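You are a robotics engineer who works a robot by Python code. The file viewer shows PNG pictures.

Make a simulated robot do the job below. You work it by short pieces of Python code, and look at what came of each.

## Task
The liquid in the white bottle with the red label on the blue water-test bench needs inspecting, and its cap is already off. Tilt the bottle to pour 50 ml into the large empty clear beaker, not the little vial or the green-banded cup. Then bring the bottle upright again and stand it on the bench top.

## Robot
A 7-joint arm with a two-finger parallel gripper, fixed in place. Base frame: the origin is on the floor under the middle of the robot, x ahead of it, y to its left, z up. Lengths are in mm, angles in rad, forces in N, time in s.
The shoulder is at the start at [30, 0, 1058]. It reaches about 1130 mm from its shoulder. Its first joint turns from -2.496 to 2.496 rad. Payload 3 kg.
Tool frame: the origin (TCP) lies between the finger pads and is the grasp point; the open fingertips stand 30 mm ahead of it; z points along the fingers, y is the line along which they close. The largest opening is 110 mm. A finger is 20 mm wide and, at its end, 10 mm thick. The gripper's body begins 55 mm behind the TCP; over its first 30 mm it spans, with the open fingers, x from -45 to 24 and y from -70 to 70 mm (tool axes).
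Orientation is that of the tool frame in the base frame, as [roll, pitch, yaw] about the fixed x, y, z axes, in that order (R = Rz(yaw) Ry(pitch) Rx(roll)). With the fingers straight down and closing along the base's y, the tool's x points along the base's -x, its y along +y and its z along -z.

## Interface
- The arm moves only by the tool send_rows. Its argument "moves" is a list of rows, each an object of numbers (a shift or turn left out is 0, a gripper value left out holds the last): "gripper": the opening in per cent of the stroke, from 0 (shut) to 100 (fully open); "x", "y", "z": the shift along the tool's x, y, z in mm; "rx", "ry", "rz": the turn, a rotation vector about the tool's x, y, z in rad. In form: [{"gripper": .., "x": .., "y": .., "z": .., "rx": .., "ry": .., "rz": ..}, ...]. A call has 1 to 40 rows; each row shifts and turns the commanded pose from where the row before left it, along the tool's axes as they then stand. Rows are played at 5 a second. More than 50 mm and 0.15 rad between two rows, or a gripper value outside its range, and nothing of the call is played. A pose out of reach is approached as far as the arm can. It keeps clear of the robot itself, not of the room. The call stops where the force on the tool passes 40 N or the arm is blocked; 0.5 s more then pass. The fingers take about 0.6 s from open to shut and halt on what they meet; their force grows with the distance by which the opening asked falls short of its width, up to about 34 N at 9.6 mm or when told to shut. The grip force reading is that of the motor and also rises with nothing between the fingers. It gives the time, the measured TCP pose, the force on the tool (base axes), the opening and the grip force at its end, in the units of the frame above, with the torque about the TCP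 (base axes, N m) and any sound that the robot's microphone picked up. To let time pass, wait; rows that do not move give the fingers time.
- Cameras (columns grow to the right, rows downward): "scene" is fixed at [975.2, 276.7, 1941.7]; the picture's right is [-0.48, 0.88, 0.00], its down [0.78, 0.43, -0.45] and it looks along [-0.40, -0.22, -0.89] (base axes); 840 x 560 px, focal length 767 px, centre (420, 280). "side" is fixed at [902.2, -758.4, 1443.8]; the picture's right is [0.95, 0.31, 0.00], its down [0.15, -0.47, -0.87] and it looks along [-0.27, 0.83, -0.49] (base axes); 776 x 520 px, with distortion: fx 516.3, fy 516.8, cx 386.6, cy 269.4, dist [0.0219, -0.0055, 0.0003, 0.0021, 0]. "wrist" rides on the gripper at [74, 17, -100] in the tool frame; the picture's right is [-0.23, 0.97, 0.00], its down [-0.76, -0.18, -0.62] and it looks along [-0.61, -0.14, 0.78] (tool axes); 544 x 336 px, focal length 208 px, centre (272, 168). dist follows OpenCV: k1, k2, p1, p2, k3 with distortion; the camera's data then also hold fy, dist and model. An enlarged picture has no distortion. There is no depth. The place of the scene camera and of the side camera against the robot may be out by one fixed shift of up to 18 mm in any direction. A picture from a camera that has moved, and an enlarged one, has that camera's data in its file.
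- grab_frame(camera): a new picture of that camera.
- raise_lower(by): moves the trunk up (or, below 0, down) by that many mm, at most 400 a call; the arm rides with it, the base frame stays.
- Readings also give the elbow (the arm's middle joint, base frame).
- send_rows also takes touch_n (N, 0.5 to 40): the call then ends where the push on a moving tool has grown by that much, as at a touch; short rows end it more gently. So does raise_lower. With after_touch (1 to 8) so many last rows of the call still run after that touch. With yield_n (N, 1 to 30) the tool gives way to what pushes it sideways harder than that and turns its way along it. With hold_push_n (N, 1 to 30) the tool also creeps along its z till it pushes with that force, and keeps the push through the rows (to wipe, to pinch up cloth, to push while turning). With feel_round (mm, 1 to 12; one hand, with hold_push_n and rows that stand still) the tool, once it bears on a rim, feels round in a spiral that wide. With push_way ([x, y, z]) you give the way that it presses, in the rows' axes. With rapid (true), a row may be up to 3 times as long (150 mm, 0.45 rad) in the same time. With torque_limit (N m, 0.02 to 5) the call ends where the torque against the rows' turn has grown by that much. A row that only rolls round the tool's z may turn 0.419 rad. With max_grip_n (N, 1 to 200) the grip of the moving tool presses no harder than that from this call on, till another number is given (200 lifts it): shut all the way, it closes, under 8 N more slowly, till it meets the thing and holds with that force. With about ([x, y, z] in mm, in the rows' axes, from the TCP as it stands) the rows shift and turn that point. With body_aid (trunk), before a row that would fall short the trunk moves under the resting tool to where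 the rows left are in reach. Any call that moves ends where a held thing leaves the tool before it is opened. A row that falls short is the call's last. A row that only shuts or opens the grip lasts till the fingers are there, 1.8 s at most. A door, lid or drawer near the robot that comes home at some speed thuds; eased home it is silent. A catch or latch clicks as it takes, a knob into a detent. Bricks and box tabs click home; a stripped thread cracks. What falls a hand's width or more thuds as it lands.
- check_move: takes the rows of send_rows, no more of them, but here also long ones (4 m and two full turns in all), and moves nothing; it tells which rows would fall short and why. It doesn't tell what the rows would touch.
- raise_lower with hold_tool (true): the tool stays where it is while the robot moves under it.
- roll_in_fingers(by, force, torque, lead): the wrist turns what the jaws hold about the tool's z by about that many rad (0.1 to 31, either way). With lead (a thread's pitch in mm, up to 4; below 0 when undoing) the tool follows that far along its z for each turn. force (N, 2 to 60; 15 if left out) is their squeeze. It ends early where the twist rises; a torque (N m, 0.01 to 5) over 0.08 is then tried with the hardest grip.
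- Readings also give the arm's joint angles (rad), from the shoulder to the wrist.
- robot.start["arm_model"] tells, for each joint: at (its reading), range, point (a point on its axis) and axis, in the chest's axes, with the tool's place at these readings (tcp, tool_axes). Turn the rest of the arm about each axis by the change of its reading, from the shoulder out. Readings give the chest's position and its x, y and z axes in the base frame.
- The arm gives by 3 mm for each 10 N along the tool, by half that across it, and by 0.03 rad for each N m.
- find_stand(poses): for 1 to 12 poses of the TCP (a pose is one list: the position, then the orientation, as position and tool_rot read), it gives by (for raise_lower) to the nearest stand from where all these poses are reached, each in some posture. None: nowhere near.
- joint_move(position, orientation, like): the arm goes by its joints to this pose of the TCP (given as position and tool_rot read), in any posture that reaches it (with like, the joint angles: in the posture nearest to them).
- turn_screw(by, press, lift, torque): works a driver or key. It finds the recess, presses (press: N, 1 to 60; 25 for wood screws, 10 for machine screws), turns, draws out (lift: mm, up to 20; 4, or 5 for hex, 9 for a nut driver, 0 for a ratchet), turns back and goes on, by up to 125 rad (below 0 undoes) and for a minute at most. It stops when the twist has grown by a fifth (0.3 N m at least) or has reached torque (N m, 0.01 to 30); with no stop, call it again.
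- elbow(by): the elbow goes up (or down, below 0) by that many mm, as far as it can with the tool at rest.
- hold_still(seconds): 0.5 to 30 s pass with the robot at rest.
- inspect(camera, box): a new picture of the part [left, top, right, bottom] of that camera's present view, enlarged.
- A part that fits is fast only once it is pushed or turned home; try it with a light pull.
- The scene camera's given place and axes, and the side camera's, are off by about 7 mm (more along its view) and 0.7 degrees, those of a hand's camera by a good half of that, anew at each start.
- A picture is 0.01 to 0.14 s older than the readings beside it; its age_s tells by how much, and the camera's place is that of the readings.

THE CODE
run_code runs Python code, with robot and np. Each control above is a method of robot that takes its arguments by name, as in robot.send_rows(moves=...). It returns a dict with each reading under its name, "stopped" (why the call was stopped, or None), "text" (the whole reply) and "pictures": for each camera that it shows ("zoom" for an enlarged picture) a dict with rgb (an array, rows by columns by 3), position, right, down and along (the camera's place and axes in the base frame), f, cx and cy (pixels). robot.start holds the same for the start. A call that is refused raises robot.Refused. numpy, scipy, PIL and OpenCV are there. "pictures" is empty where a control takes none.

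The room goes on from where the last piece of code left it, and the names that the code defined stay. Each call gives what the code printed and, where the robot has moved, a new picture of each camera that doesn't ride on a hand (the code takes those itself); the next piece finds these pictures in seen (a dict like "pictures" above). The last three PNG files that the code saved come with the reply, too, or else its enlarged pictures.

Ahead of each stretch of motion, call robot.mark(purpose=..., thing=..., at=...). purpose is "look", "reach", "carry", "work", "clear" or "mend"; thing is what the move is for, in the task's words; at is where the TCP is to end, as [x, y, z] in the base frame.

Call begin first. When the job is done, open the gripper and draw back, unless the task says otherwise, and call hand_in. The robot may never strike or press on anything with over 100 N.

Request:
begin()

```text
The code runs in /workdir/runs/start0.
t: 0.0
position: [444.8, 388.7, 1276.4]
tool_rot: [-3.14, 0.0, -3.141]
force: [-0.1, 0.5, 0.2]
moment: [0.02, 0.01, 0.02]
grip_width: 110.1
gripper_force: 0.0
joint angles: [-0.534, 0.178, -0.15, 0.248, 0.257, 0.532, 0.696]
elbow: [262.8, 237.5, 1565.7]
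trunk travel left (down, up): [-436.0, 54.0]
chest position: [0.4, 0.2, 1140.7]
chest axes: [[1.0, -0.0002, -0.0005], [0.0002, 1.0, -0.0001], [0.0005, 0.0001, 1.0]]
at 0 s; pictures: scene, side
```

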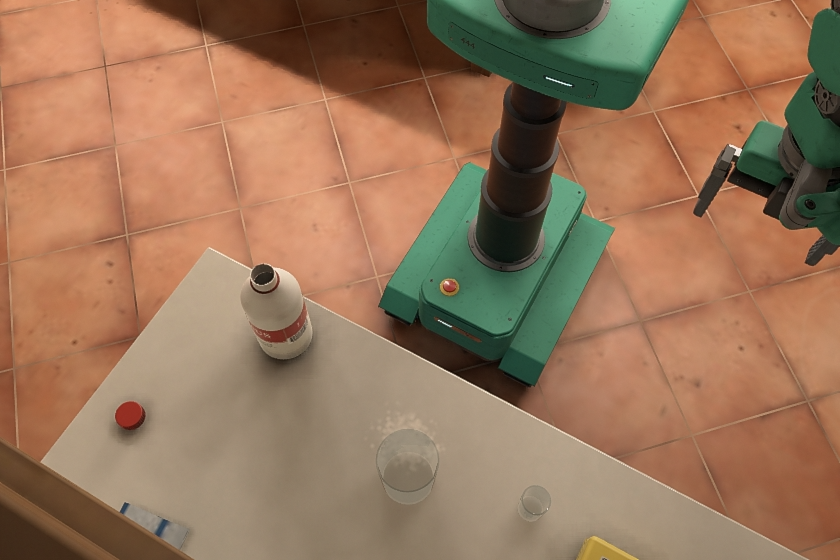

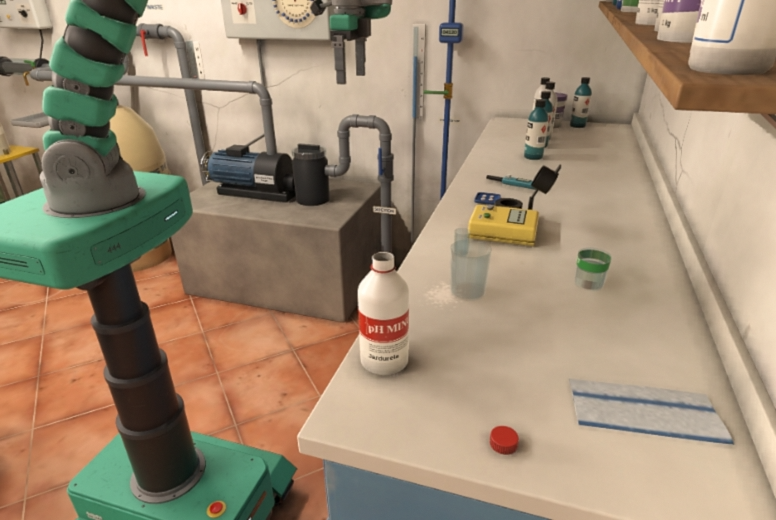

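```python
from PIL import Image
print(robot.start.keys())
print(robot.start['arm_model'])
for k,v in robot.start['pictures'].items():
    print(k,{a:b for a,b in v.items() if a!='rgb'})
Z={}
def zoom(cam,box,name):
    r=robot.inspect(camera=cam,box=box)
    p=r['pictures']['zoom']; Z[name]=p
    Image.fromarray(p['rgb']).save(name+'.png')
    print(name,p['rgb'].shape,{a:b for a,b in p.items() if a!='rgb'})
    return p
zoom('scene',[215,245,345,375],'sc_b')
zoom('side',[320,245,455,385],'si_b')
zoom('side',[420,215,520,315],'si_k')
```

```text
dict_keys(['stopped', 'text', 't', 'position', 'tool_rot', 'force', 'moment', 'grip_width', 'gripper_force', 'joint angles', 'elbow', 'trunk travel left (down, up)', 'chest position', 'chest axes', 'pictures', 'arm_model'])
{'at': [-0.53442, 0.17767, -0.14992, 0.24801, 0.25691, 0.53163, 0.69708], 'range': [[-2.46091, 2.46091], [-0.41888, 0.64577], [-0.62832, 0.62832], [-0.29671, 0.64577], [-2.86234, 2.86234], [-0.68068, 0.68068], [-3.00197, 3.00197]], 'point': [[29.5, -0.1, -83.5], [61.9, 19.2, 139.8], [119.0, 65.4, 263.1], [262.5, 238.9, 424.3], [317.7, 285.1, 426.1], [442.5, 389.4, 330.8], [442.5, 389.4, 270.8]], 'axis': [[0.0005, 0.0001, -1.0], [-1.5278, 2.5818, -0.0005], [1.4828, 0.8773, -1.0157], [-2.4624, 2.9834, -1.018], [0.7668, 0.6414, 0.0249], [-1.9248, 2.3011, -0.0015], [0.0008, 0.0, -1.0]], 'slides': [False, False, False, False, False, False, False], 'tcp': [442.7, 389.4, 135.8], 'tool_axes': [[-1.0, 0.0004, -0.0008], [0.0004, 1.0, 0.0], [0.0008, 0.0, -1.0]]}
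scene {'position': array([ 975.2,  276.7, 1941.7]), 'right': array([-0.4787,  0.878 ,  0.    ]), 'down': array([ 0.7828,  0.4268, -0.4529]), 'along': array([-0.3976, -0.2168, -0.8916]), 'f': 766.6, 'cx': 420.0, 'cy': 280.0, 'age_s': 0.129}
wrist {'position': array([ 369.8,  407.1, 1375.1]), 'right': array([ 2.269e-01,  9.739e-01, -5.000e-04]), 'down': array([ 0.7621, -0.1772,  0.6227]), 'along': array([ 0.6063, -0.1417, -0.7825]), 'f': 207.7, 'cx': 272.0, 'cy': 168.0, 'age_s': 0.101}
side {'position': array([ 902.2, -758.4, 1443.8]), 'right': array([0.9515, 0.3077, 0.    ]), 'down': array([ 0.1513, -0.468 , -0.8707]), 'along': array([-0.2679,  0.8284, -0.4918]), 'f': 516.3, 'cx': 386.6, 'cy': 269.4, 'fy': 516.8, 'dist': array([ 0.0219, -0.0055,  0.0003,  0.0021,  0.    ]), 'model': 'radial', 'age_s': 0.105}
sc_b (560, 840, 3) {'position': array([ 975.2,  276.7, 1941.7]), 'right': array([-0.4787,  0.878 ,  0.    ]), 'down': array([ 0.7828,  0.4268, -0.4529]), 'along': array([-0.3976, -0.2168, -0.8916]), 'f': 3302.4, 'cx': 1023.1, 'cy': 150.8, 'age_s': 0.129}
si_b (519, 776, 3) {'position': array([ 902.2, -758.4, 1443.8]), 'right': array([0.9515, 0.3077, 0.    ]), 'down': array([ 0.1513, -0.468 , -0.8707]), 'along': array([-0.2679,  0.8284, -0.4918]), 'f': 1918.6, 'cx': 384.9, 'cy': 90.6, 'age_s': 0.105}
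si_k (519, 776, 3) {'position': array([ 902.2, -758.4, 1443.8]), 'right': array([0.9515, 0.3077, 0.    ]), 'down': array([ 0.1513, -0.468 , -0.8707]), 'along': array([-0.2679,  0.8284, -0.4918]), 'f': 2686.4, 'cx': -44.8, 'cy': 282.6, 'age_s': 0.105}
at 0 s; pictures: sc_b.png, si_b.png, si_k.png
```

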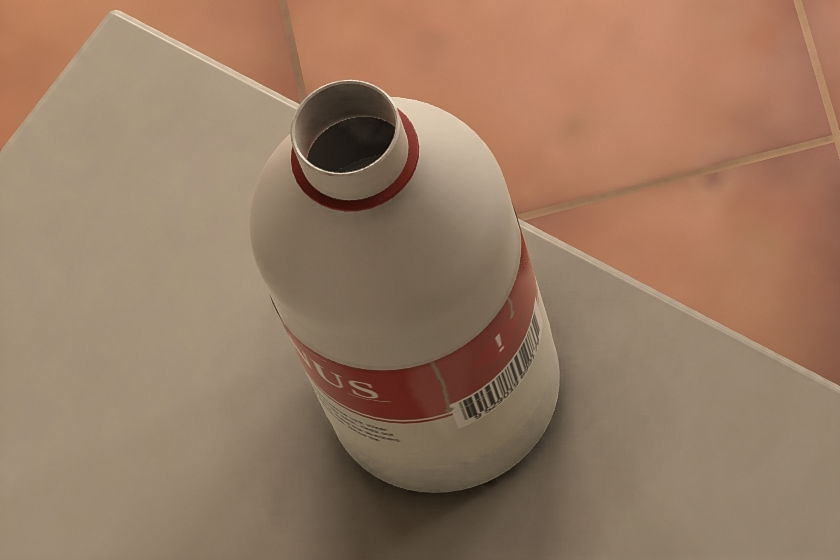

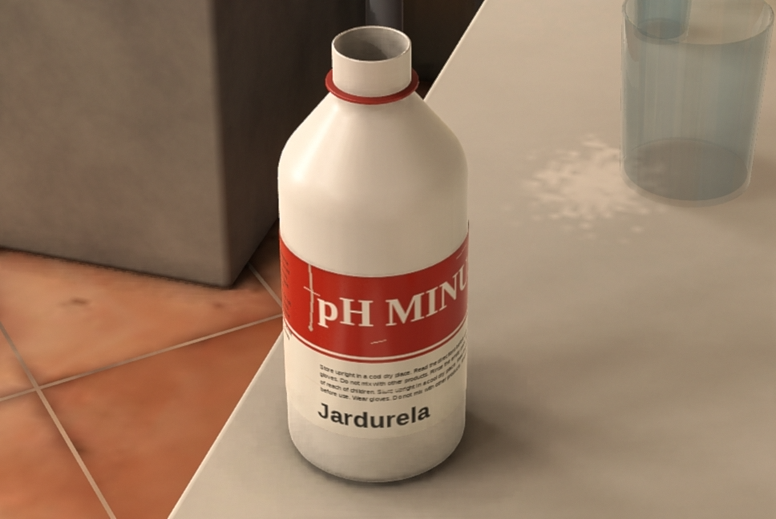

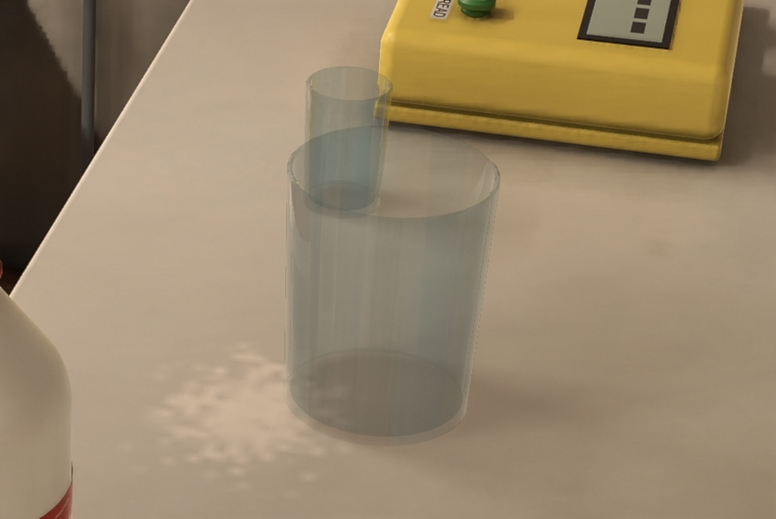

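```python
zoom('scene',[360,415,460,515],'sc_k')
zoom('scene',[235,250,295,305],'sc_m')
r=robot.grab_frame(camera='wrist'); Image.fromarray(r['pictures']['wrist']['rgb']).resize((1088,672)).save('w.png')
```

```text
sc_k (560, 840, 3) {'position': array([ 975.2,  276.7, 1941.7]), 'right': array([-0.4787,  0.878 ,  0.    ]), 'down': array([ 0.7828,  0.4268, -0.4529]), 'along': array([-0.3976, -0.2168, -0.8916]), 'f': 4293.2, 'cx': 476.0, 'cy': -756.0, 'age_s': 0.129}
sc_m (560, 840, 3) {'position': array([ 975.2,  276.7, 1941.7]), 'right': array([-0.4787,  0.878 ,  0.    ]), 'down': array([ 0.7828,  0.4268, -0.4529]), 'along': array([-0.3976, -0.2168, -0.8916]), 'f': 7805.8, 'cx': 1998.2, 'cy': 305.5, 'age_s': 0.129}
at 0 s; pictures: sc_k.png, sc_m.png, w.png
```

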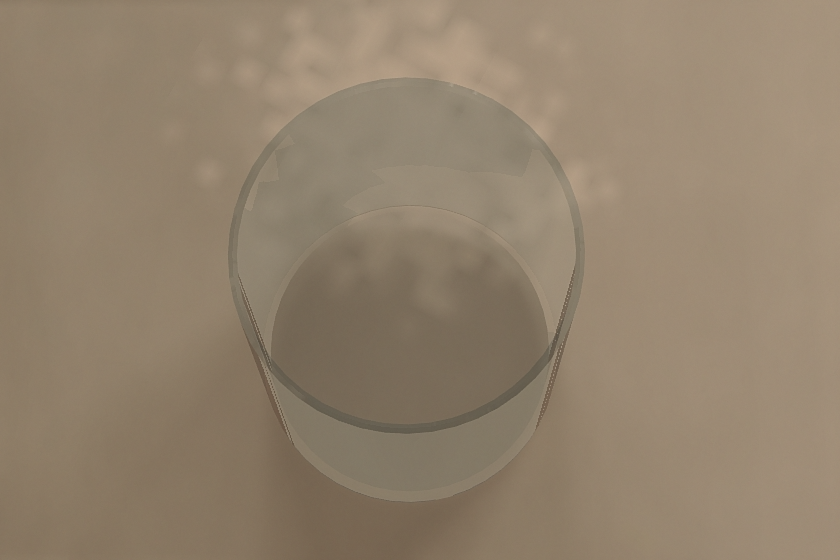

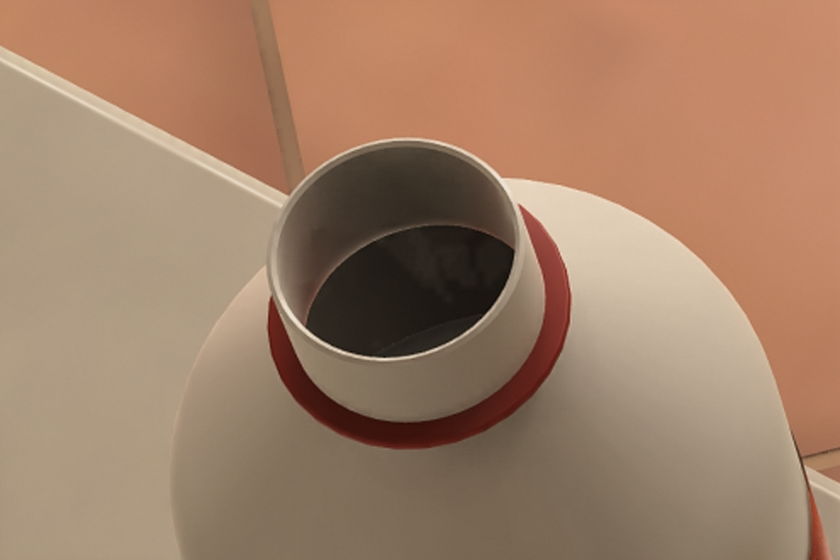

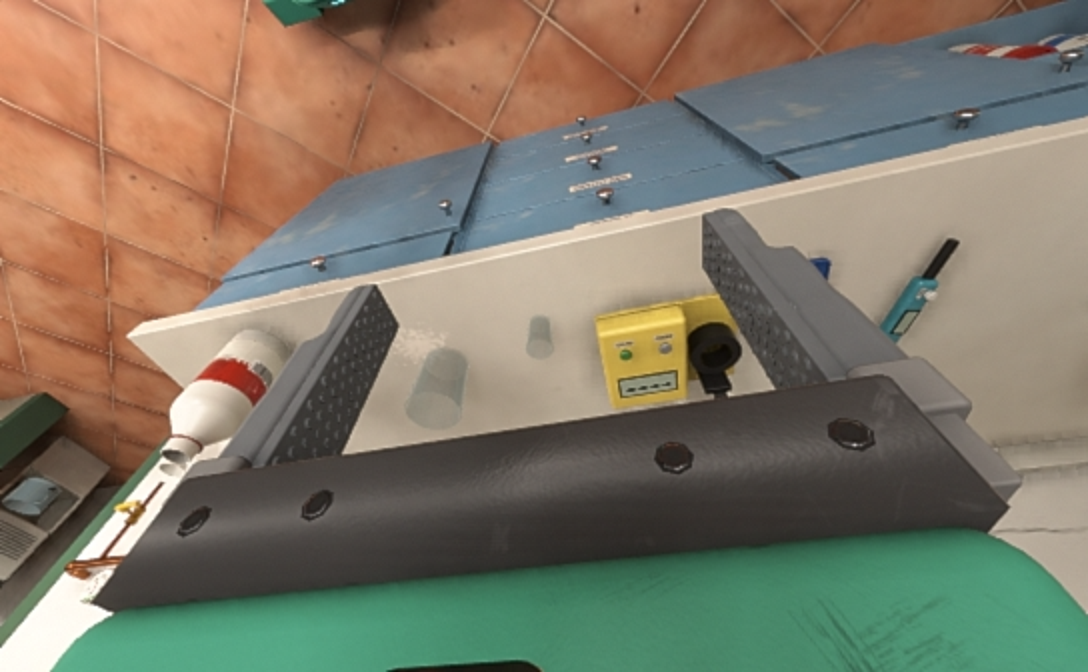

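```python
import cv2
from scipy.spatial.transform import Rotation as Rot
from scipy.optimize import least_squares
np.set_printoptions(precision=2,suppress=True,linewidth=160)
S0=robot.start['pictures']
W0=r['pictures']['wrist']
def ray(p,u,v):
    if 'dist' in p:
        K=np.array([[p['f'],0,p['cx']],[0,p['fy'],p['cy']],[0,0,1]])
        x,y=cv2.undistortPoints(np.array([[[u,v]]],float),K,np.array(p['dist']))[0,0]
    else:
        x=(u-p['cx'])/p['f'];y=(v-p['cy'])/p['f']
    d=p['right']*x+p['down']*y+p['along']
    return np.array(p['position'],float),d/np.linalg.norm(d)
def tri(*rs):
    A=np.zeros((3,3));b=np.zeros(3)
    for o,d in rs:
        M=np.eye(3)-np.outer(d,d);A+=M;b+=M@o
    X=np.linalg.solve(A,b)
    return X,[float(np.linalg.norm(np.cross(X-o,d)).round(1)) for o,d in rs]
def proj(p,X):
    d=np.atleast_2d(X)-p['position']
    z=d@p['along']
    return np.stack([p['f']*(d@p['right'])/z+p['cx'],p['f']*(d@p['down'])/z+p['cy']],-1)
print('mouth',tri(ray(Z['sc_m'],395,250),ray(Z['si_b'],371.5,43.5)))
print('mouth3',tri(ray(Z['sc_m'],395,250),ray(Z['si_b'],371.5,43.5),ray(W0,172/2,465/2)))
print('bk top',tri(ray(Z['sc_k'],406,254),ray(Z['si_k'],393,171)))
print('bk top3',tri(ray(Z['sc_k'],406,254),ray(Z['si_k'],393,171),ray(W0,434/2,408/2)))
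print('bk bot',tri(ray(Z['sc_k'],409,353),ray(Z['si_k'],377,398)))
print('corner',tri(ray(S0['scene'],209,248),ray(S0['side'],299,435)))
print('cap',tri(ray(S0['scene'],129,414),ray(S0['side'],505,436)))
zoom('wrist',[60,150,160,245],'w_b')
zoom('wrist',[190,150,290,225],'w_k')
zoom('side',[300,0,420,95],'si_g')
```

```text
mouth (array([ 683.49, -110.13, 1080.84]), [3.5, 3.5])
mouth3 (array([ 683.66, -112.54, 1084.23]), [4.0, 5.1, 4.4])
bk top (array([779.62, 151.21, 982.65]), [2.0, 2.0])
bk top3 (array([776.95, 151.97, 977.59]), [1.5, 5.7, 5.2])
bk bot (array([780.67, 150.54, 882.75]), [2.7, 2.7])
corner (array([ 618.31, -300.08,  881.83]), [5.4, 5.4])
cap (array([ 895.55, -232.49,  902.39]), [5.0, 5.0])
w_b (336, 544, 3) {'position': array([ 369.8,  407.1, 1375.1]), 'right': array([ 0.23,  0.97, -0.  ]), 'down': array([ 0.76, -0.18,  0.62]), 'along': array([ 0.61, -0.14, -0.78]), 'f': 734.7, 'cx': 845.0, 'cy': 63.7, 'age_s': 0.101}
w_k (336, 544, 3) {'position': array([ 369.8,  407.1, 1375.1]), 'right': array([ 0.23,  0.97, -0.  ]), 'down': array([ 0.76, -0.18,  0.62]), 'along': array([ 0.61, -0.14, -0.78]), 'f': 930.6, 'cx': 415.4, 'cy': 80.6, 'age_s': 0.101}
si_g (519, 776, 3) {'position': array([ 902.2, -758.4, 1443.8]), 'right': array([0.95, 0.31, 0.  ]), 'down': array([ 0.15, -0.47, -0.87]), 'along': array([-0.27,  0.83, -0.49]), 'f': 2851.8, 'cx': 535.5, 'cy': 1479.3, 'age_s': 0.105}
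at 0 s; pictures: w_b.png, w_k.png, si_g.png
```

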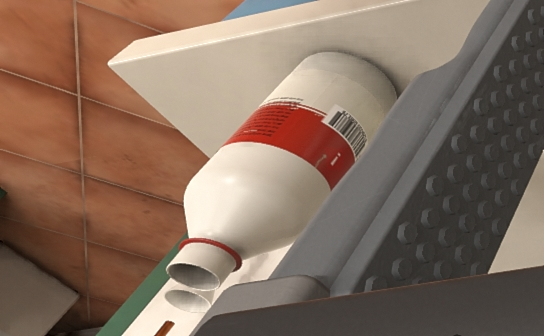

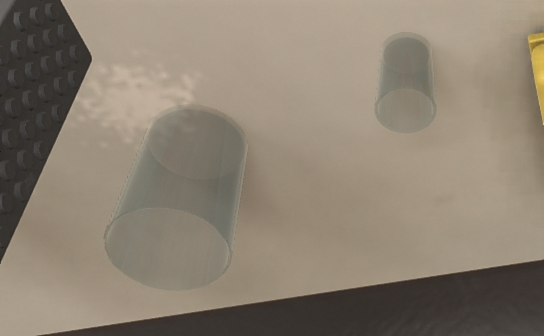

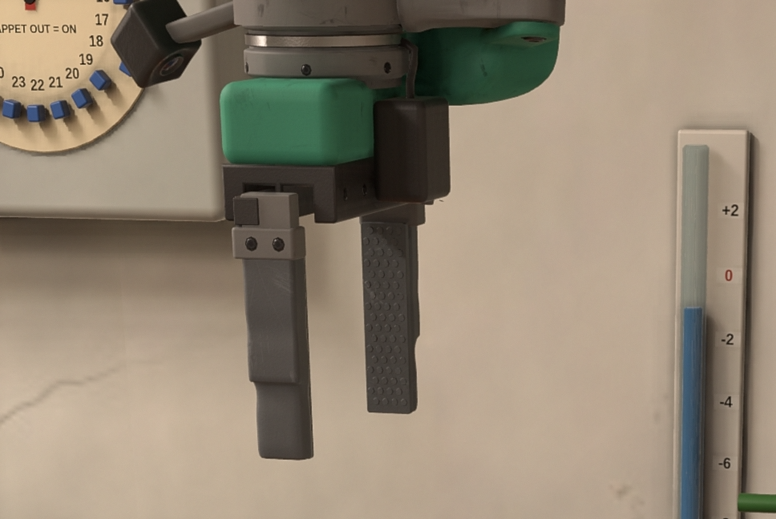

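```python
zoom('scene',[680,130,840,280],'sc_g')
zoom('side',[560,0,776,200],'si_shelf')
zoom('wrist',[150,90,420,220],'w_g')
tcp=np.array(robot.start['position']);R0=Rot.from_euler('xyz',robot.start['tool_rot']).as_matrix()
for sy in(-1,1):
  for sx in (-1,1):
    for yy in (55,65):
        P=tcp+R0@np.array([10*sx,sy*yy,30])
        print(sy,sx,yy,P,proj(Z['sc_g'],P),proj(Z['si_g'],P),proj(Z['w_g'],P))
```

```text
sc_g (560, 840, 3) {'position': array([ 975.2,  276.7, 1941.7]), 'right': array([-0.48,  0.88,  0.  ]), 'down': array([ 0.78,  0.43, -0.45]), 'along': array([-0.4 , -0.22, -0.89]), 'f': 2862.1, 'cx': -728.0, 'cy': 560.0, 'age_s': 0.129}
si_shelf (519, 776, 3) {'position': array([ 902.2, -758.4, 1443.8]), 'right': array([0.95, 0.31, 0.  ]), 'down': array([ 0.15, -0.47, -0.87]), 'along': array([-0.27,  0.83, -0.49]), 'f': 1351.6, 'cx': -272.1, 'cy': 698.7, 'age_s': 0.105}
w_g (336, 544, 3) {'position': array([ 369.8,  407.1, 1375.1]), 'right': array([ 0.23,  0.97, -0.  ]), 'down': array([ 0.76, -0.18,  0.62]), 'along': array([ 0.61, -0.14, -0.78]), 'f': 418.5, 'cx': 245.8, 'cy': 194.2, 'age_s': 0.101}
-1 -1 55 [ 454.83  333.66 1246.49] [[323.18 320.42]] [[307.56 444.48]] [[111.53 188.36]]
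-1 -1 65 [ 454.84  323.66 1246.5 ] [[289.62 306.08]] [[297.99 448.73]] [[ 87.84 192.97]]
-1 1 55 [ 434.83  333.65 1246.49] [[346.3  268.23]] [[260.47 441.75]] [[ 88.06 145.5 ]]
-1 1 65 [ 434.84  323.65 1246.5 ] [[313.   254.17]] [[250.6  445.96]] [[ 62.69 150.88]]
1 -1 55 [ 454.77  443.66 1246.31] [[704.33 483.28]] [[404.15 401.61]] [[402.11 131.84]]
1 -1 65 [ 454.76  453.66 1246.3 ] [[740.11 498.57]] [[412.22 398.03]] [[431.59 126.11]]
1 1 55 [ 434.77  443.65 1246.31] [[724.33 427.92]] [[360.17 399.27]] [[402.05  78.99]]
1 1 65 [ 434.76  453.65 1246.3 ] [[759.81 442.91]] [[368.49 395.72]] [[434.2   72.18]]
at 0 s; pictures: sc_g.png, si_shelf.png, w_g.png
```

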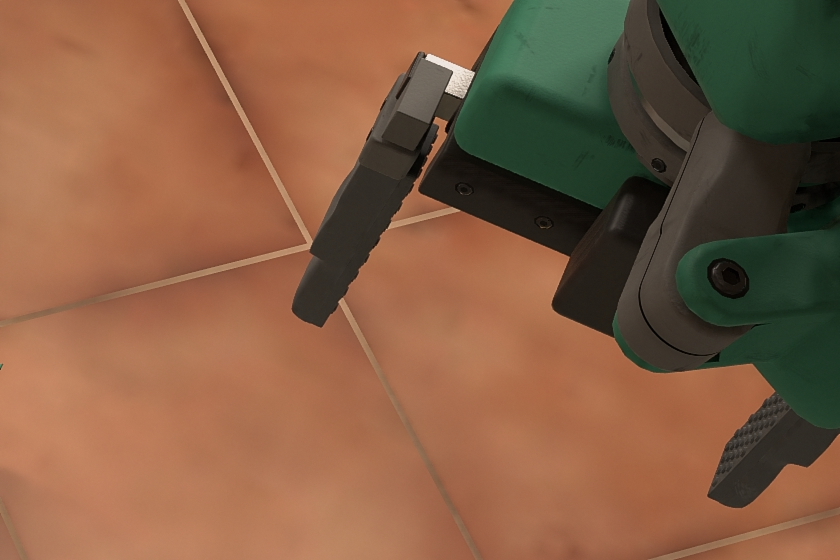

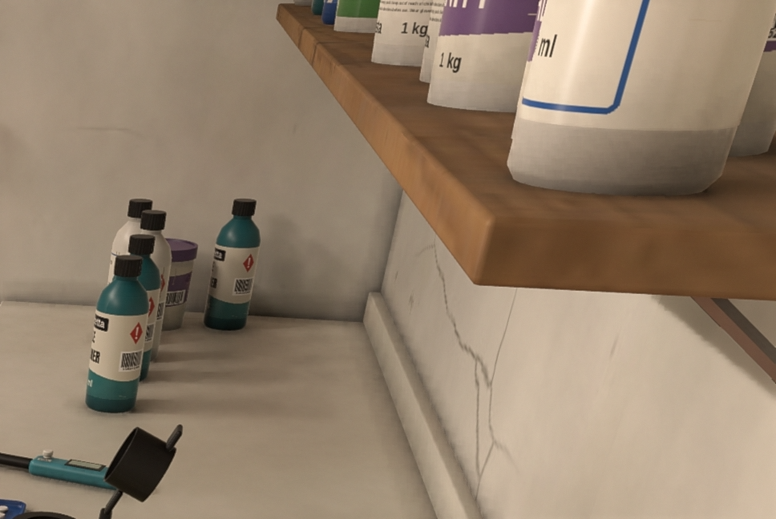

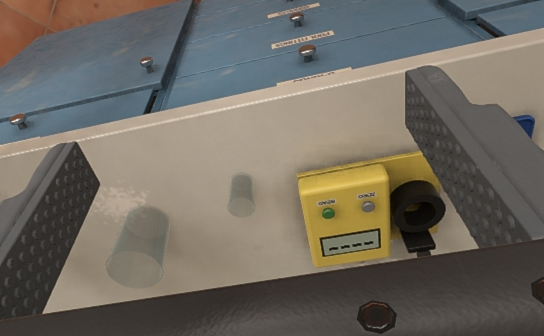

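```python
zoom('side',[270,400,400,480],'si_c')
zoom('wrist',[65,205,125,245],'w_m')
p=zoom('scene',[250,262,278,288],'sc_in')
im=np.clip((p['rgb'].astype(float)-10)*4,0,255).astype(np.uint8);Image.fromarray(im).save('sc_in.png')
```

```text
si_c (519, 776, 3) {'position': array([ 902.2, -758.4, 1443.8]), 'right': array([0.95, 0.31, 0.  ]), 'down': array([ 0.15, -0.47, -0.87]), 'along': array([-0.27,  0.83, -0.49]), 'f': 3085.2, 'cx': 696.3, 'cy': -756.1, 'age_s': 0.105}
w_m (336, 544, 3) {'position': array([ 369.8,  407.1, 1375.1]), 'right': array([ 0.23,  0.97, -0.  ]), 'down': array([ 0.76, -0.18,  0.62]), 'along': array([ 0.61, -0.14, -0.78]), 'f': 1744.8, 'cx': 1758.8, 'cy': -310.8, 'age_s': 0.101}
sc_in (560, 840, 3) {'position': array([ 975.2,  276.7, 1941.7]), 'right': array([-0.48,  0.88,  0.  ]), 'down': array([ 0.78,  0.43, -0.45]), 'along': array([-0.4 , -0.22, -0.89]), 'f': 12266.2, 'cx': 2916.0, 'cy': 360.0, 'age_s': 0.129}
at 0 s; pictures: si_c.png, w_m.png, sc_in.png
```

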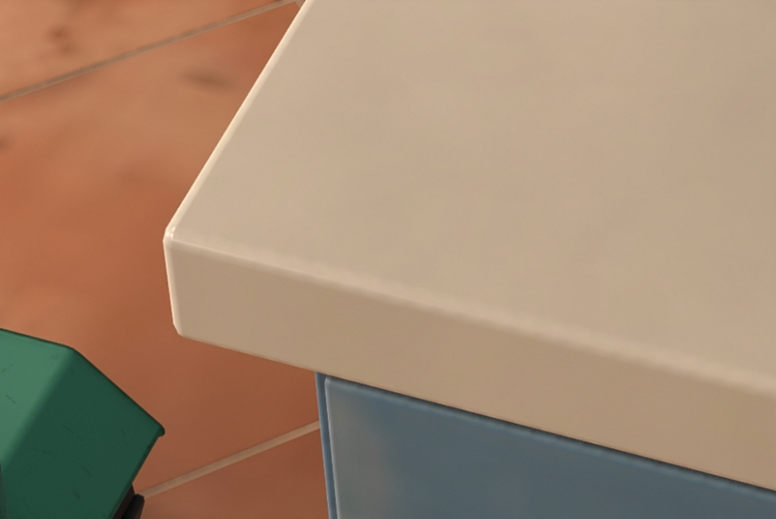

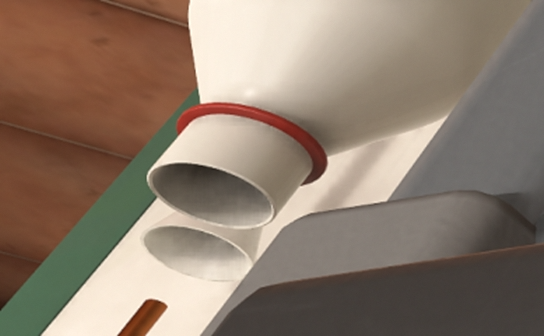

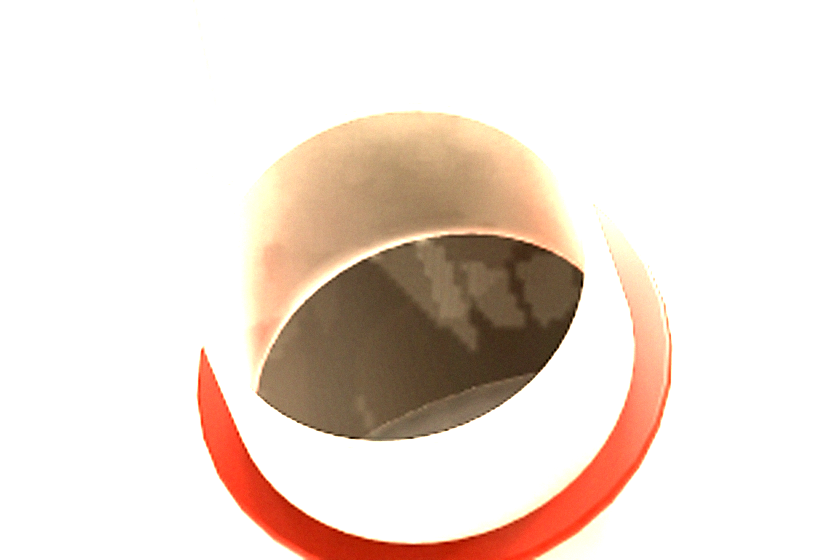

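```python
a=zoom('scene',[490,465,630,560],'sc_v')
b=zoom('scene',[80,370,220,463],'sc_cap')
c=zoom('side',[450,400,580,486],'si_cap')
d=zoom('scene',[390,240,530,333],'sc_e')
e=zoom('side',[150,434,280,520],'si_e')
Image.fromarray(np.hstack([b['rgb'][:519],c['rgb']])).save('m1.png')
Image.fromarray(np.hstack([d['rgb'][:519],e['rgb']])).save('m2.png')
Image.fromarray(a['rgb']).save('m3.png')
```

```text
sc_v (560, 840, 3) {'position': array([ 975.2,  276.7, 1941.7]), 'right': array([-0.48,  0.88,  0.  ]), 'down': array([ 0.78,  0.43, -0.45]), 'along': array([-0.4 , -0.22, -0.89]), 'f': 4519.1, 'cx': -405.3, 'cy': -1090.5, 'age_s': 0.129}
sc_cap (560, 840, 3) {'position': array([ 975.2,  276.7, 1941.7]), 'right': array([-0.48,  0.88,  0.  ]), 'down': array([ 0.78,  0.43, -0.45]), 'along': array([-0.4 , -0.22, -0.89]), 'f': 4599.8, 'cx': 2040.0, 'cy': -539.0, 'age_s': 0.129}
si_cap (519, 776, 3) {'position': array([ 902.2, -758.4, 1443.8]), 'right': array([0.95, 0.31, 0.  ]), 'down': array([ 0.15, -0.47, -0.87]), 'along': array([-0.27,  0.83, -0.49]), 'f': 3101.0, 'cx': -377.7, 'cy': -776.7, 'age_s': 0.105}
sc_e (560, 840, 3) {'position': array([ 975.2,  276.7, 1941.7]), 'right': array([-0.48,  0.88,  0.  ]), 'down': array([ 0.78,  0.43, -0.45]), 'along': array([-0.4 , -0.22, -0.89]), 'f': 4599.8, 'cx': 180.0, 'cy': 241.0, 'age_s': 0.129}
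si_e (519, 776, 3) {'position': array([ 902.2, -758.4, 1443.8]), 'right': array([0.95, 0.31, 0.  ]), 'down': array([ 0.15, -0.47, -0.87]), 'along': array([-0.27,  0.83, -0.49]), 'f': 3093.0, 'cx': 1413.1, 'cy': -976.7, 'age_s': 0.105}
at 0 s; pictures: m1.png, m2.png, m3.png
```

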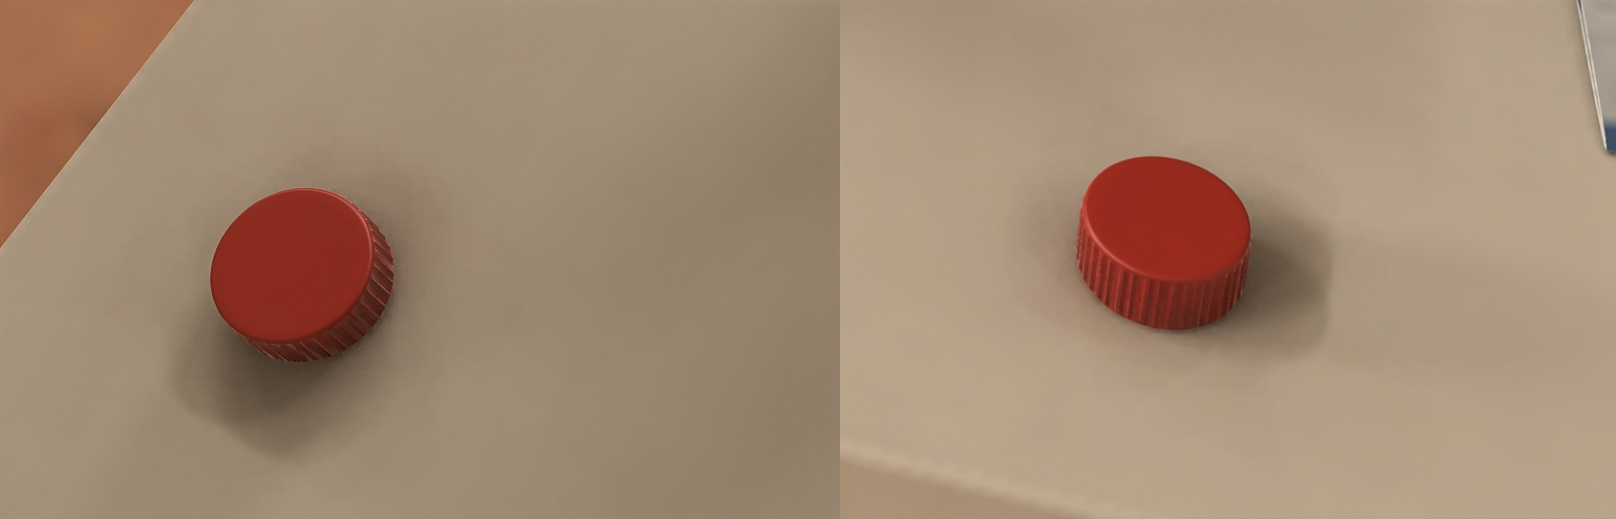

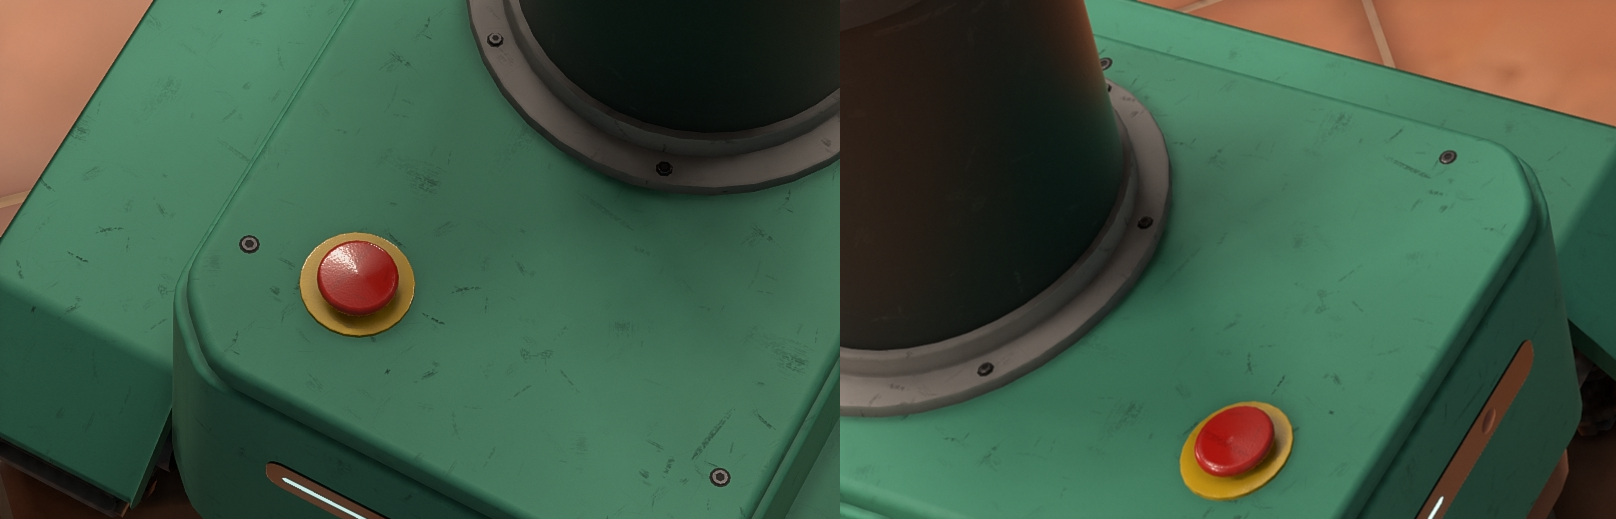

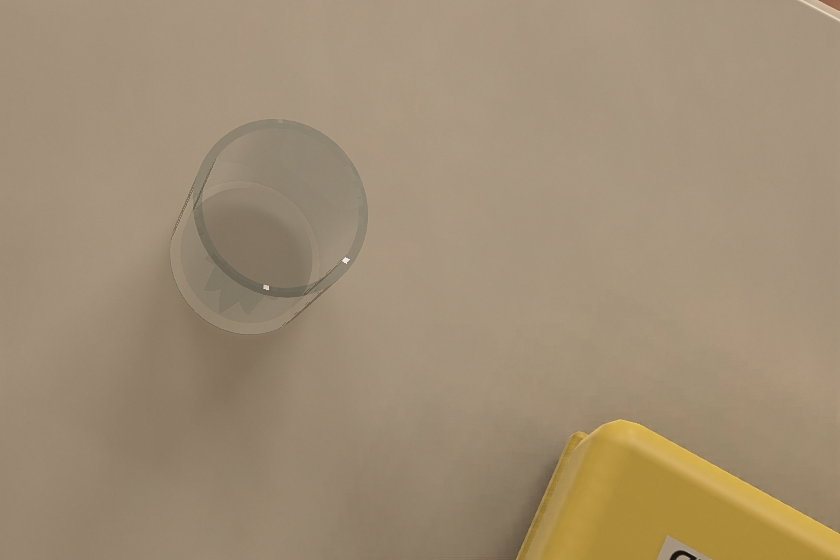

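```python
def camname(n): return {'sc':'scene','si':'side','w':'wrist'}[n.split('_')[0]]
ZR={}  # tool rotation for wrist pics
for n in Z:
    if n.startswith('w_'): ZR[n]=R0
def corr(p,c,Rt=None):
    dp=np.array(c[:3]);dr=np.array(c[3:6])
    if Rt is not None: dp=Rt@dp;dr=Rt@dr
    Q=Rot.from_rotvec(dr).as_matrix()
    q=dict(p);q['position']=p['position']+dp
    for k in('right','down','along'): q[k]=Q@p[k]
    return q
def fp(sy,sx,yy): return tcp+R0@np.array([10*sx,sy*yy,30])
known=[('sc_g',fp(-1,-1,55),(322,327)),('sc_g',fp(-1,-1,65),(290,313)),('sc_g',fp(1,-1,55),(707,496)),('sc_g',fp(1,-1,65),(742,510)),
 ('si_g',fp(-1,-1,55),(314,457)),('si_g',fp(-1,-1,65),(305,461)),('si_g',fp(-1,1,65),(258,458)),('si_g',fp(1,-1,55),(411,414)),('si_g',fp(1,1,55),(367,412)),
 ('w_g',fp(-1,-1,55),(101,185)),('w_g',fp(-1,1,55),(77,141)),('w_g',fp(1,-1,55),(405,126)),('w_g',fp(1,1,55),(405,71))]
pts={'corner':[('sc_b',(116,11)),('w_b',(109,62)),('si_c',(168,235))],
 'mouth':[('sc_m',(395,250)),('si_b',(371.5,43.5)),('w_m',(211,194))],
 'bktop':[('sc_k',(406.5,254.5)),('si_k',(393,170)),('w_k',(167,249))],
 'bkbot':[('sc_k',(410,347)),('si_k',(377,398)),('w_k',(197,142))],
 'vial':[('sc_v',(281,208)),('si_k',(349,83)),('w_k',(405,110))],
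 'cap':[('sc_cap',(292,265)),('si_cap',(1167-840,218))],
 'stop':[('sc_e',(357,276)),('si_e',(1234-840,438))],
 's1':[('sc_e',(720,477)),('si_e',(1448-840,157))],
 's2':[('sc_e',(664,168)),('si_e',(1145-840,222))],
 's3':[('sc_e',(495,39)),('si_e',(985-840,369))]}
names=list(pts)
X0=np.array([tri(*[ray(Z[n],*uv) for n,uv in pts[k]])[0] for k in names])
def unpack(x):
    C={'scene':x[0:6].copy(),'side':x[6:12].copy(),'wrist':x[12:18].copy()}
    C['scene'][:3]+=x[18:21];C['side'][:3]+=x[18:21]
    return C,x[21:].reshape(-1,3)
def res(x):
    C,X=unpack(x);out=[]
    def e(n,P,uv,s):
        q=corr(Z[n],C[camname(n)],ZR.get(n));d=(P-q['position'])@q['along']
        return (proj(q,P)[0]-uv)*d/q['f']/s
    for n,P,uv in known: out+=list(e(n,P,uv,0.8))
    for k,P in zip(names,X):
        for n,uv in pts[k]: out+=list(e(n,P,uv,1.2 if k in('bkbot','corner') else 0.6))
    i=names.index
    out+=list((X[i('bktop')][:2]-X[i('bkbot')][:2])/0.5)
    out.append((X[i('bkbot')][2]-X[i('corner')][2]-1)/1.0)
    out.append((X[i('s2')][2]-X[i('s3')][2])/0.5)
    out.append((np.hypot(*X[i('s2')][:2])-np.hypot(*X[i('s3')][:2]))/1.5)
    sig=np.array([4,4,4,.007,.007,.007]*2+[2.5,2.5,2.5,.004,.004,.004]+[8,8,8])
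    return np.r_[out,x[:21]/sig]
sol=least_squares(res,np.r_[np.zeros(21),X0.ravel()],x_scale='jac')
C,X=unpack(sol.x)
cov=np.linalg.inv(sol.jac.T@sol.jac);sd=np.sqrt(np.diag(cov))[21:].reshape(-1,3)
for k in C: print(k,C[k][:3],np.degrees(C[k][3:]))
for k,P,s in zip(names,X,sd): print(k,P,s)
print(sol.cost,sol.fun)
```

```text
scene [-4.43  2.67 -4.89] [0.12 0.05 0.51]
side [-6.74  2.79 -4.03] [ 0.2   0.47 -0.18]
wrist [-4.1   0.85  3.79] [ 0.17 -0.16 -0.07]
corner [ 613.66 -296.54  881.52] [1.98 2.11 2.01]
mouth [ 679.81 -106.91 1080.77] [1.42 1.63 1.47]
bktop [774.17 154.68 983.15] [1.41 1.2  1.45]
bkbot [774.19 154.55 882.97] [1.49 1.26 1.89]
vial [730.23 317.58 941.33] [1.31 1.   1.34]
cap [ 890.3  -227.29  899.23] [2.09 2.15 2.4 ]
stop [201.7  -61.7  255.21] [3.74 1.72 5.41]
s1 [205.99 106.35 245.76] [3.64 1.86 5.32]
s2 [ 94.9   25.35 253.28] [4.   1.8  5.49]
s3 [ 74.64 -63.86 253.28] [4.14 1.68 5.5 ]
9.261705251871877 [ 0.44  0.27 -0.15  0.   -0.35 -0.25 -0.02  0.35  0.44 -0.22  0.2  -0.09 -0.1   0.21 -0.28 -0.22 -0.37 -0.21  0.85 -0.13  0.33 -0.4  -0.61  0.23 -0.48  0.01
  0.06  0.4  -0.51  0.24  0.05 -0.3  -0.14 -0.15  0.11 -0.14  0.07 -0.19 -0.   -0.8   0.15  0.61  0.43  0.56  0.2   1.07 -0.72  0.02 -0.01 -0.35  0.19 -0.14
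  0.27  0.05 -0.15 -0.04 -0.16  0.24 -0.29 -0.07  0.05 -0.17  0.15  0.08 -0.01  0.02 -0.02 -0.01  0.01 -0.03  0.03  0.02 -0.01  0.05 -0.04 -0.03 -0.05  0.26
  0.45  0.   -0.    0.13  0.06 -0.23  0.3   0.13  1.28 -0.44  0.09 -0.02  0.51  1.17 -0.45 -1.64  0.34  1.52  0.76 -0.72 -0.32 -0.62  0.3  -0.5 ]
at 0 s; pictures: none, as the robot has not moved
```

```python
def cz(n): return corr(Z[n],C[camname(n)],ZR.get(n))
B=np.array([679.8,-106.9]);K=np.array([774.2,154.6]);ZT=882.0
def sil(n,uv,cxy):
    o,d=ray(cz(n),*uv)
    t=((cxy-o[:2])@d[:2])/(d[:2]@d[:2]);P=o+t*d
    return round(float(np.linalg.norm(P[:2]-cxy)),1),round(float(P[2]-ZT),1)
for uv in [(332,45),(411,42),(333,75),(412,72),(326,83),(419,80),(279,165),(467,160),(281,250),(468,250),(287,410),(466,410)]:
    print(uv,sil('si_b',uv,B))
print('beaker')
for uv in [(287,167),(500,176),(286,390),(469,403)]: print(uv,sil('si_k',uv,K))
for uv in [(228,254),(585,254),(237,254),(576,254)]: print(uv,sil('sc_k',uv,K))
def circ(c,r,z,n=90):
    a=np.linspace(0,2*np.pi,n,endpoint=False)
    return np.c_[c[0]+r*np.cos(a),c[1]+r*np.sin(a),np.full(n,z)]
def overlay(n,curves,out,gain=1,scale=1.5,q=None):
    q=q or cz(n);im=np.clip(q['rgb'].astype(float)*gain,0,255).astype(np.uint8)
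    im=cv2.resize(im,None,fx=scale,fy=scale,interpolation=cv2.INTER_CUBIC)
    cols=[(0,255,0),(0,0,255),(255,0,255),(0,255,255),(255,255,0),(255,0,0)]
    for i,cu in enumerate(curves):
        for u,v in proj(q,cu): cv2.circle(im,(int(u*scale),int(v*scale)),1,cols[i%6],-1)
    Image.fromarray(im).save(out)
prof=[(36,0),(39,5),(39,70),(39,140),(36.5,150),(17,176),(15.7,178),(15.7,198.8)]
overlay('si_b',[circ(B,r_,ZT+z) for r_,z in prof],'o1.png')
overlay('sc_b',[circ(B,r_,ZT+z) for r_,z in prof],'o2.png')
overlay('sc_in',[circ(B,37.5,ZT+z,300) for z in (100,110,120)]+[circ(B,14.7,ZT+198.8)],'o3.png',gain=2.5,scale=1)
```

```text
(332, 45) (16.0, 198.4)
(411, 42) (15.8, 199.4)
(333, 75) (15.8, 184.6)
(412, 72) (16.2, 185.6)
(326, 83) (18.8, 181.1)
(419, 80) (19.1, 182.0)
(279, 165) (39.1, 143.4)
(467, 160) (39.1, 144.7)
(281, 250) (39.7, 101.1)
(468, 250) (40.1, 100.0)
(287, 410) (39.8, 15.1)
(466, 410) (40.5, 13.9)
beaker
(287, 167) (39.7, 100.5)
(500, 176) (39.4, 103.2)
(286, 390) (34.9, 2.0)
(469, 403) (36.5, 3.3)
(228, 254) (38.7, 134.8)
(585, 254) (39.6, 117.9)
(237, 254) (36.9, 131.9)
(576, 254) (37.6, 115.7)
at 0 s; pictures: o1.png, o2.png, o3.png
```

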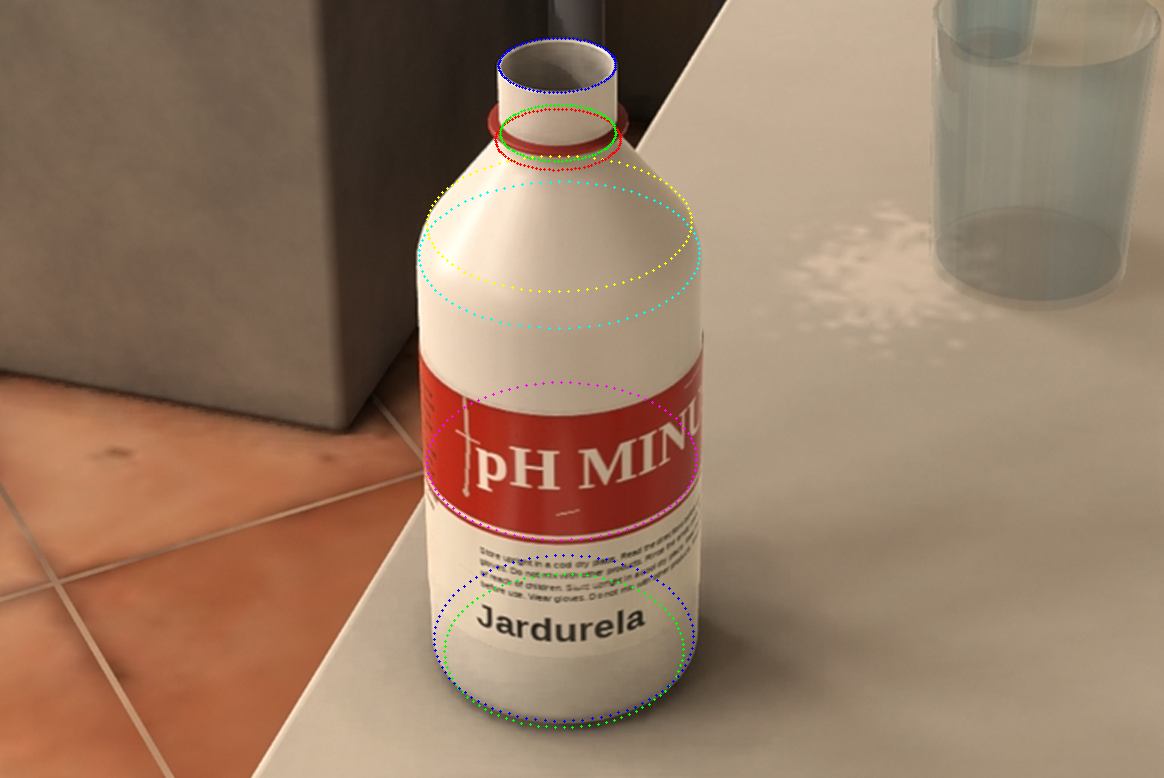

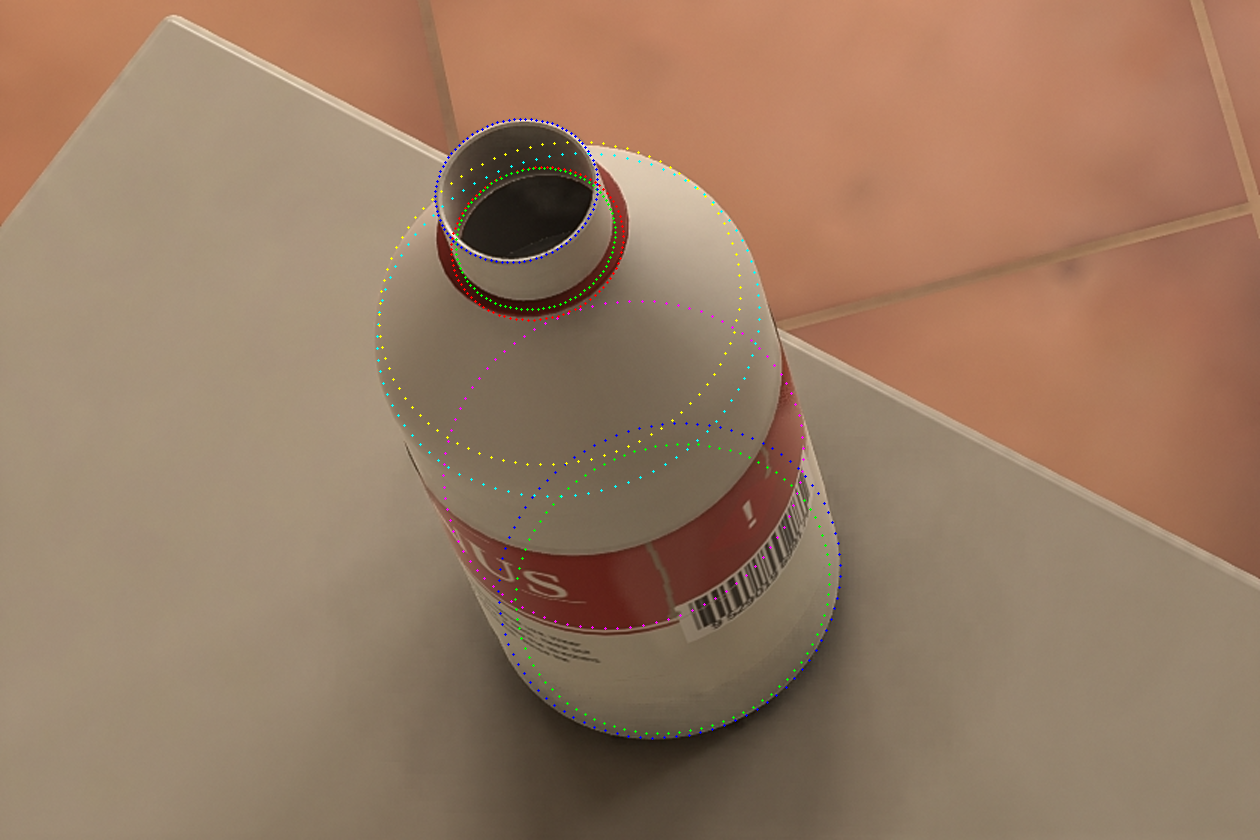

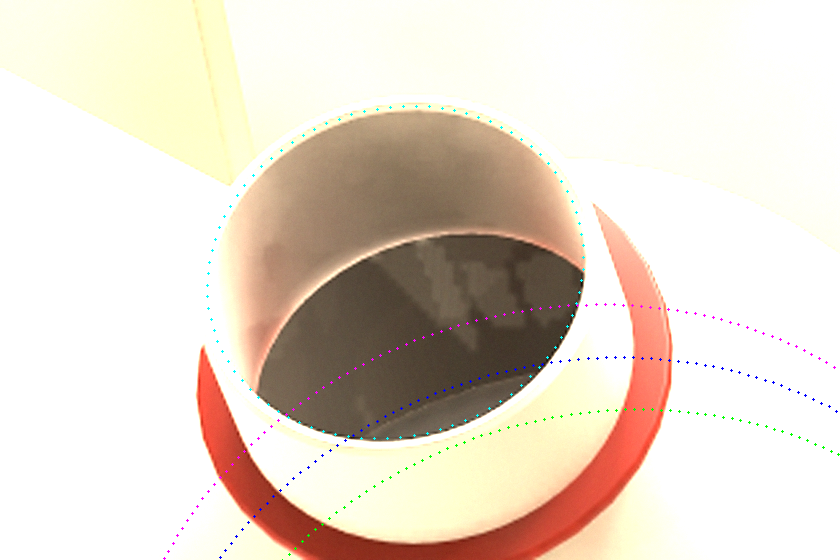

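```python
zi=np.array([2.5,6,141,146,150,180,198.8]);ri=np.array([35,38.4,38.4,37.4,35.6,14.5,14.5])
zz=np.linspace(2.5,198.8,2000);rr=np.interp(zz,zi,ri);dz=zz[1]-zz[0]
def held(th,head=0):
    # volume under the lip's level at tilt th; u = coordinate toward the low side
    lev=198.8*np.cos(th)-14.5*np.sin(th)+head
    u0=np.clip((zz*np.cos(th)-lev)/np.sin(th)/rr,-1,1)
    A=rr**2*(np.arccos(u0)-u0*np.sqrt(1-u0**2))
    return A.sum()*dz/1000,(A*zz).sum()/A.sum()
V0=(np.pi*rr**2)[zz<105.5].sum()*dz/1000
print('V0',V0,'full',(np.pi*rr**2).sum()*dz/1000)
for d in range(60,86,2): print(d,np.round(held(np.radians(d)),1))
def Rv(v): return Rot.from_rotvec(v).as_matrix()
beta=np.radians(20);pit=np.radians(15)
hd=np.array([np.cos(beta),-np.sin(beta),0]);pd=np.array([np.sin(beta),np.cos(beta),0]);up=np.array([0,0,1.])
tz=hd*np.cos(pit)-up*np.sin(pit);ty=pd;tx=np.cross(ty,tz)
Rg=np.c_[tx,ty,tz];HG=82
Pg=np.r_[B,ZT+HG]
def rows_from(P,R,poses):
    rows=[]
    for it in poses:
        p,Rn=it[0],it[1]
        d=R.T@(p-P);w=Rot.from_matrix(R.T@Rn).as_rotvec()
        row=dict(x=float(d[0]),y=float(d[1]),z=float(d[2]),rx=float(w[0]),ry=float(w[1]),rz=float(w[2]))
        if len(it)>2: row['gripper']=float(it[2])
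        rows.append(row);P,R=p,Rn
    return rows
def slerp(Ra,Rb,s): return Ra@Rv(s*Rot.from_matrix(Ra.T@Rb).as_rotvec())
def ease(s): return s*s*(3-2*s)
def bez(cp,s):
    cp=[np.array(c,float) for c in cp]
    while len(cp)>1: cp=[a+(b-a)*s for a,b in zip(cp[:-1],cp[1:])]
    return cp[0]
Ppre=Pg-tz*95
N=22
app=[]
for i in range(1,N+1):
    s=ease(i/N)
    app.append((bez([tcp,tcp+np.array([40,-170,-90]),Ppre-tz*90,Ppre],s),slerp(R0,Rg,ease(min(1,i/(N-2))))))
rows=rows_from(tcp,R0,app)
print(max(np.linalg.norm([r_['x'],r_['y'],r_['z']]) for r_ in rows),max(np.linalg.norm([r_['rx'],r_['ry'],r_['rz']]) for r_ in rows))
c=robot.check_move(moves=rows_from(tcp,R0,app+[(Pg-tz*50,Rg),(Pg,Rg)]));print(c)
```

```text
V0 475.7624238698182 full 754.7891060400881
60 [700.   79.3]
62 [689.8  78.5]
64 [677.9  77.5]
66 [663.8  76.5]
68 [647.1  75.4]
70 [626.9  74.2]
72 [602.  73.]
74 [570.9  72. ]
76 [531.4  71.5]
78 [486.2  71.5]
80 [438.   71.9]
82 [388.1  72.6]
84 [337.8  73.7]
46.27074000909963 0.10076005878089268
{'stopped': None, 'text': 'would fall short: row 12, 13, 14, 15, 16, 17, 18, 20 (row 12: joint 4 at its end (1 is at the shoulder); short by 23.0 mm and 0.087 rad; another posture of the arm reaches the last pose; with body_aid the robot looks for a place from which the rows are in reach)', 'would fall short': 'row 12, 13, 14, 15, 16, 17, 18, 20 (row 12: joint 4 at its end (1 is at the shoulder); short by 23.0 mm and 0.087 rad; another posture of the arm reaches the last pose; with body_aid the robot looks for a place from which the rows are in reach)', 'pictures': {}}
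at 0 s; pictures: scene, side
```

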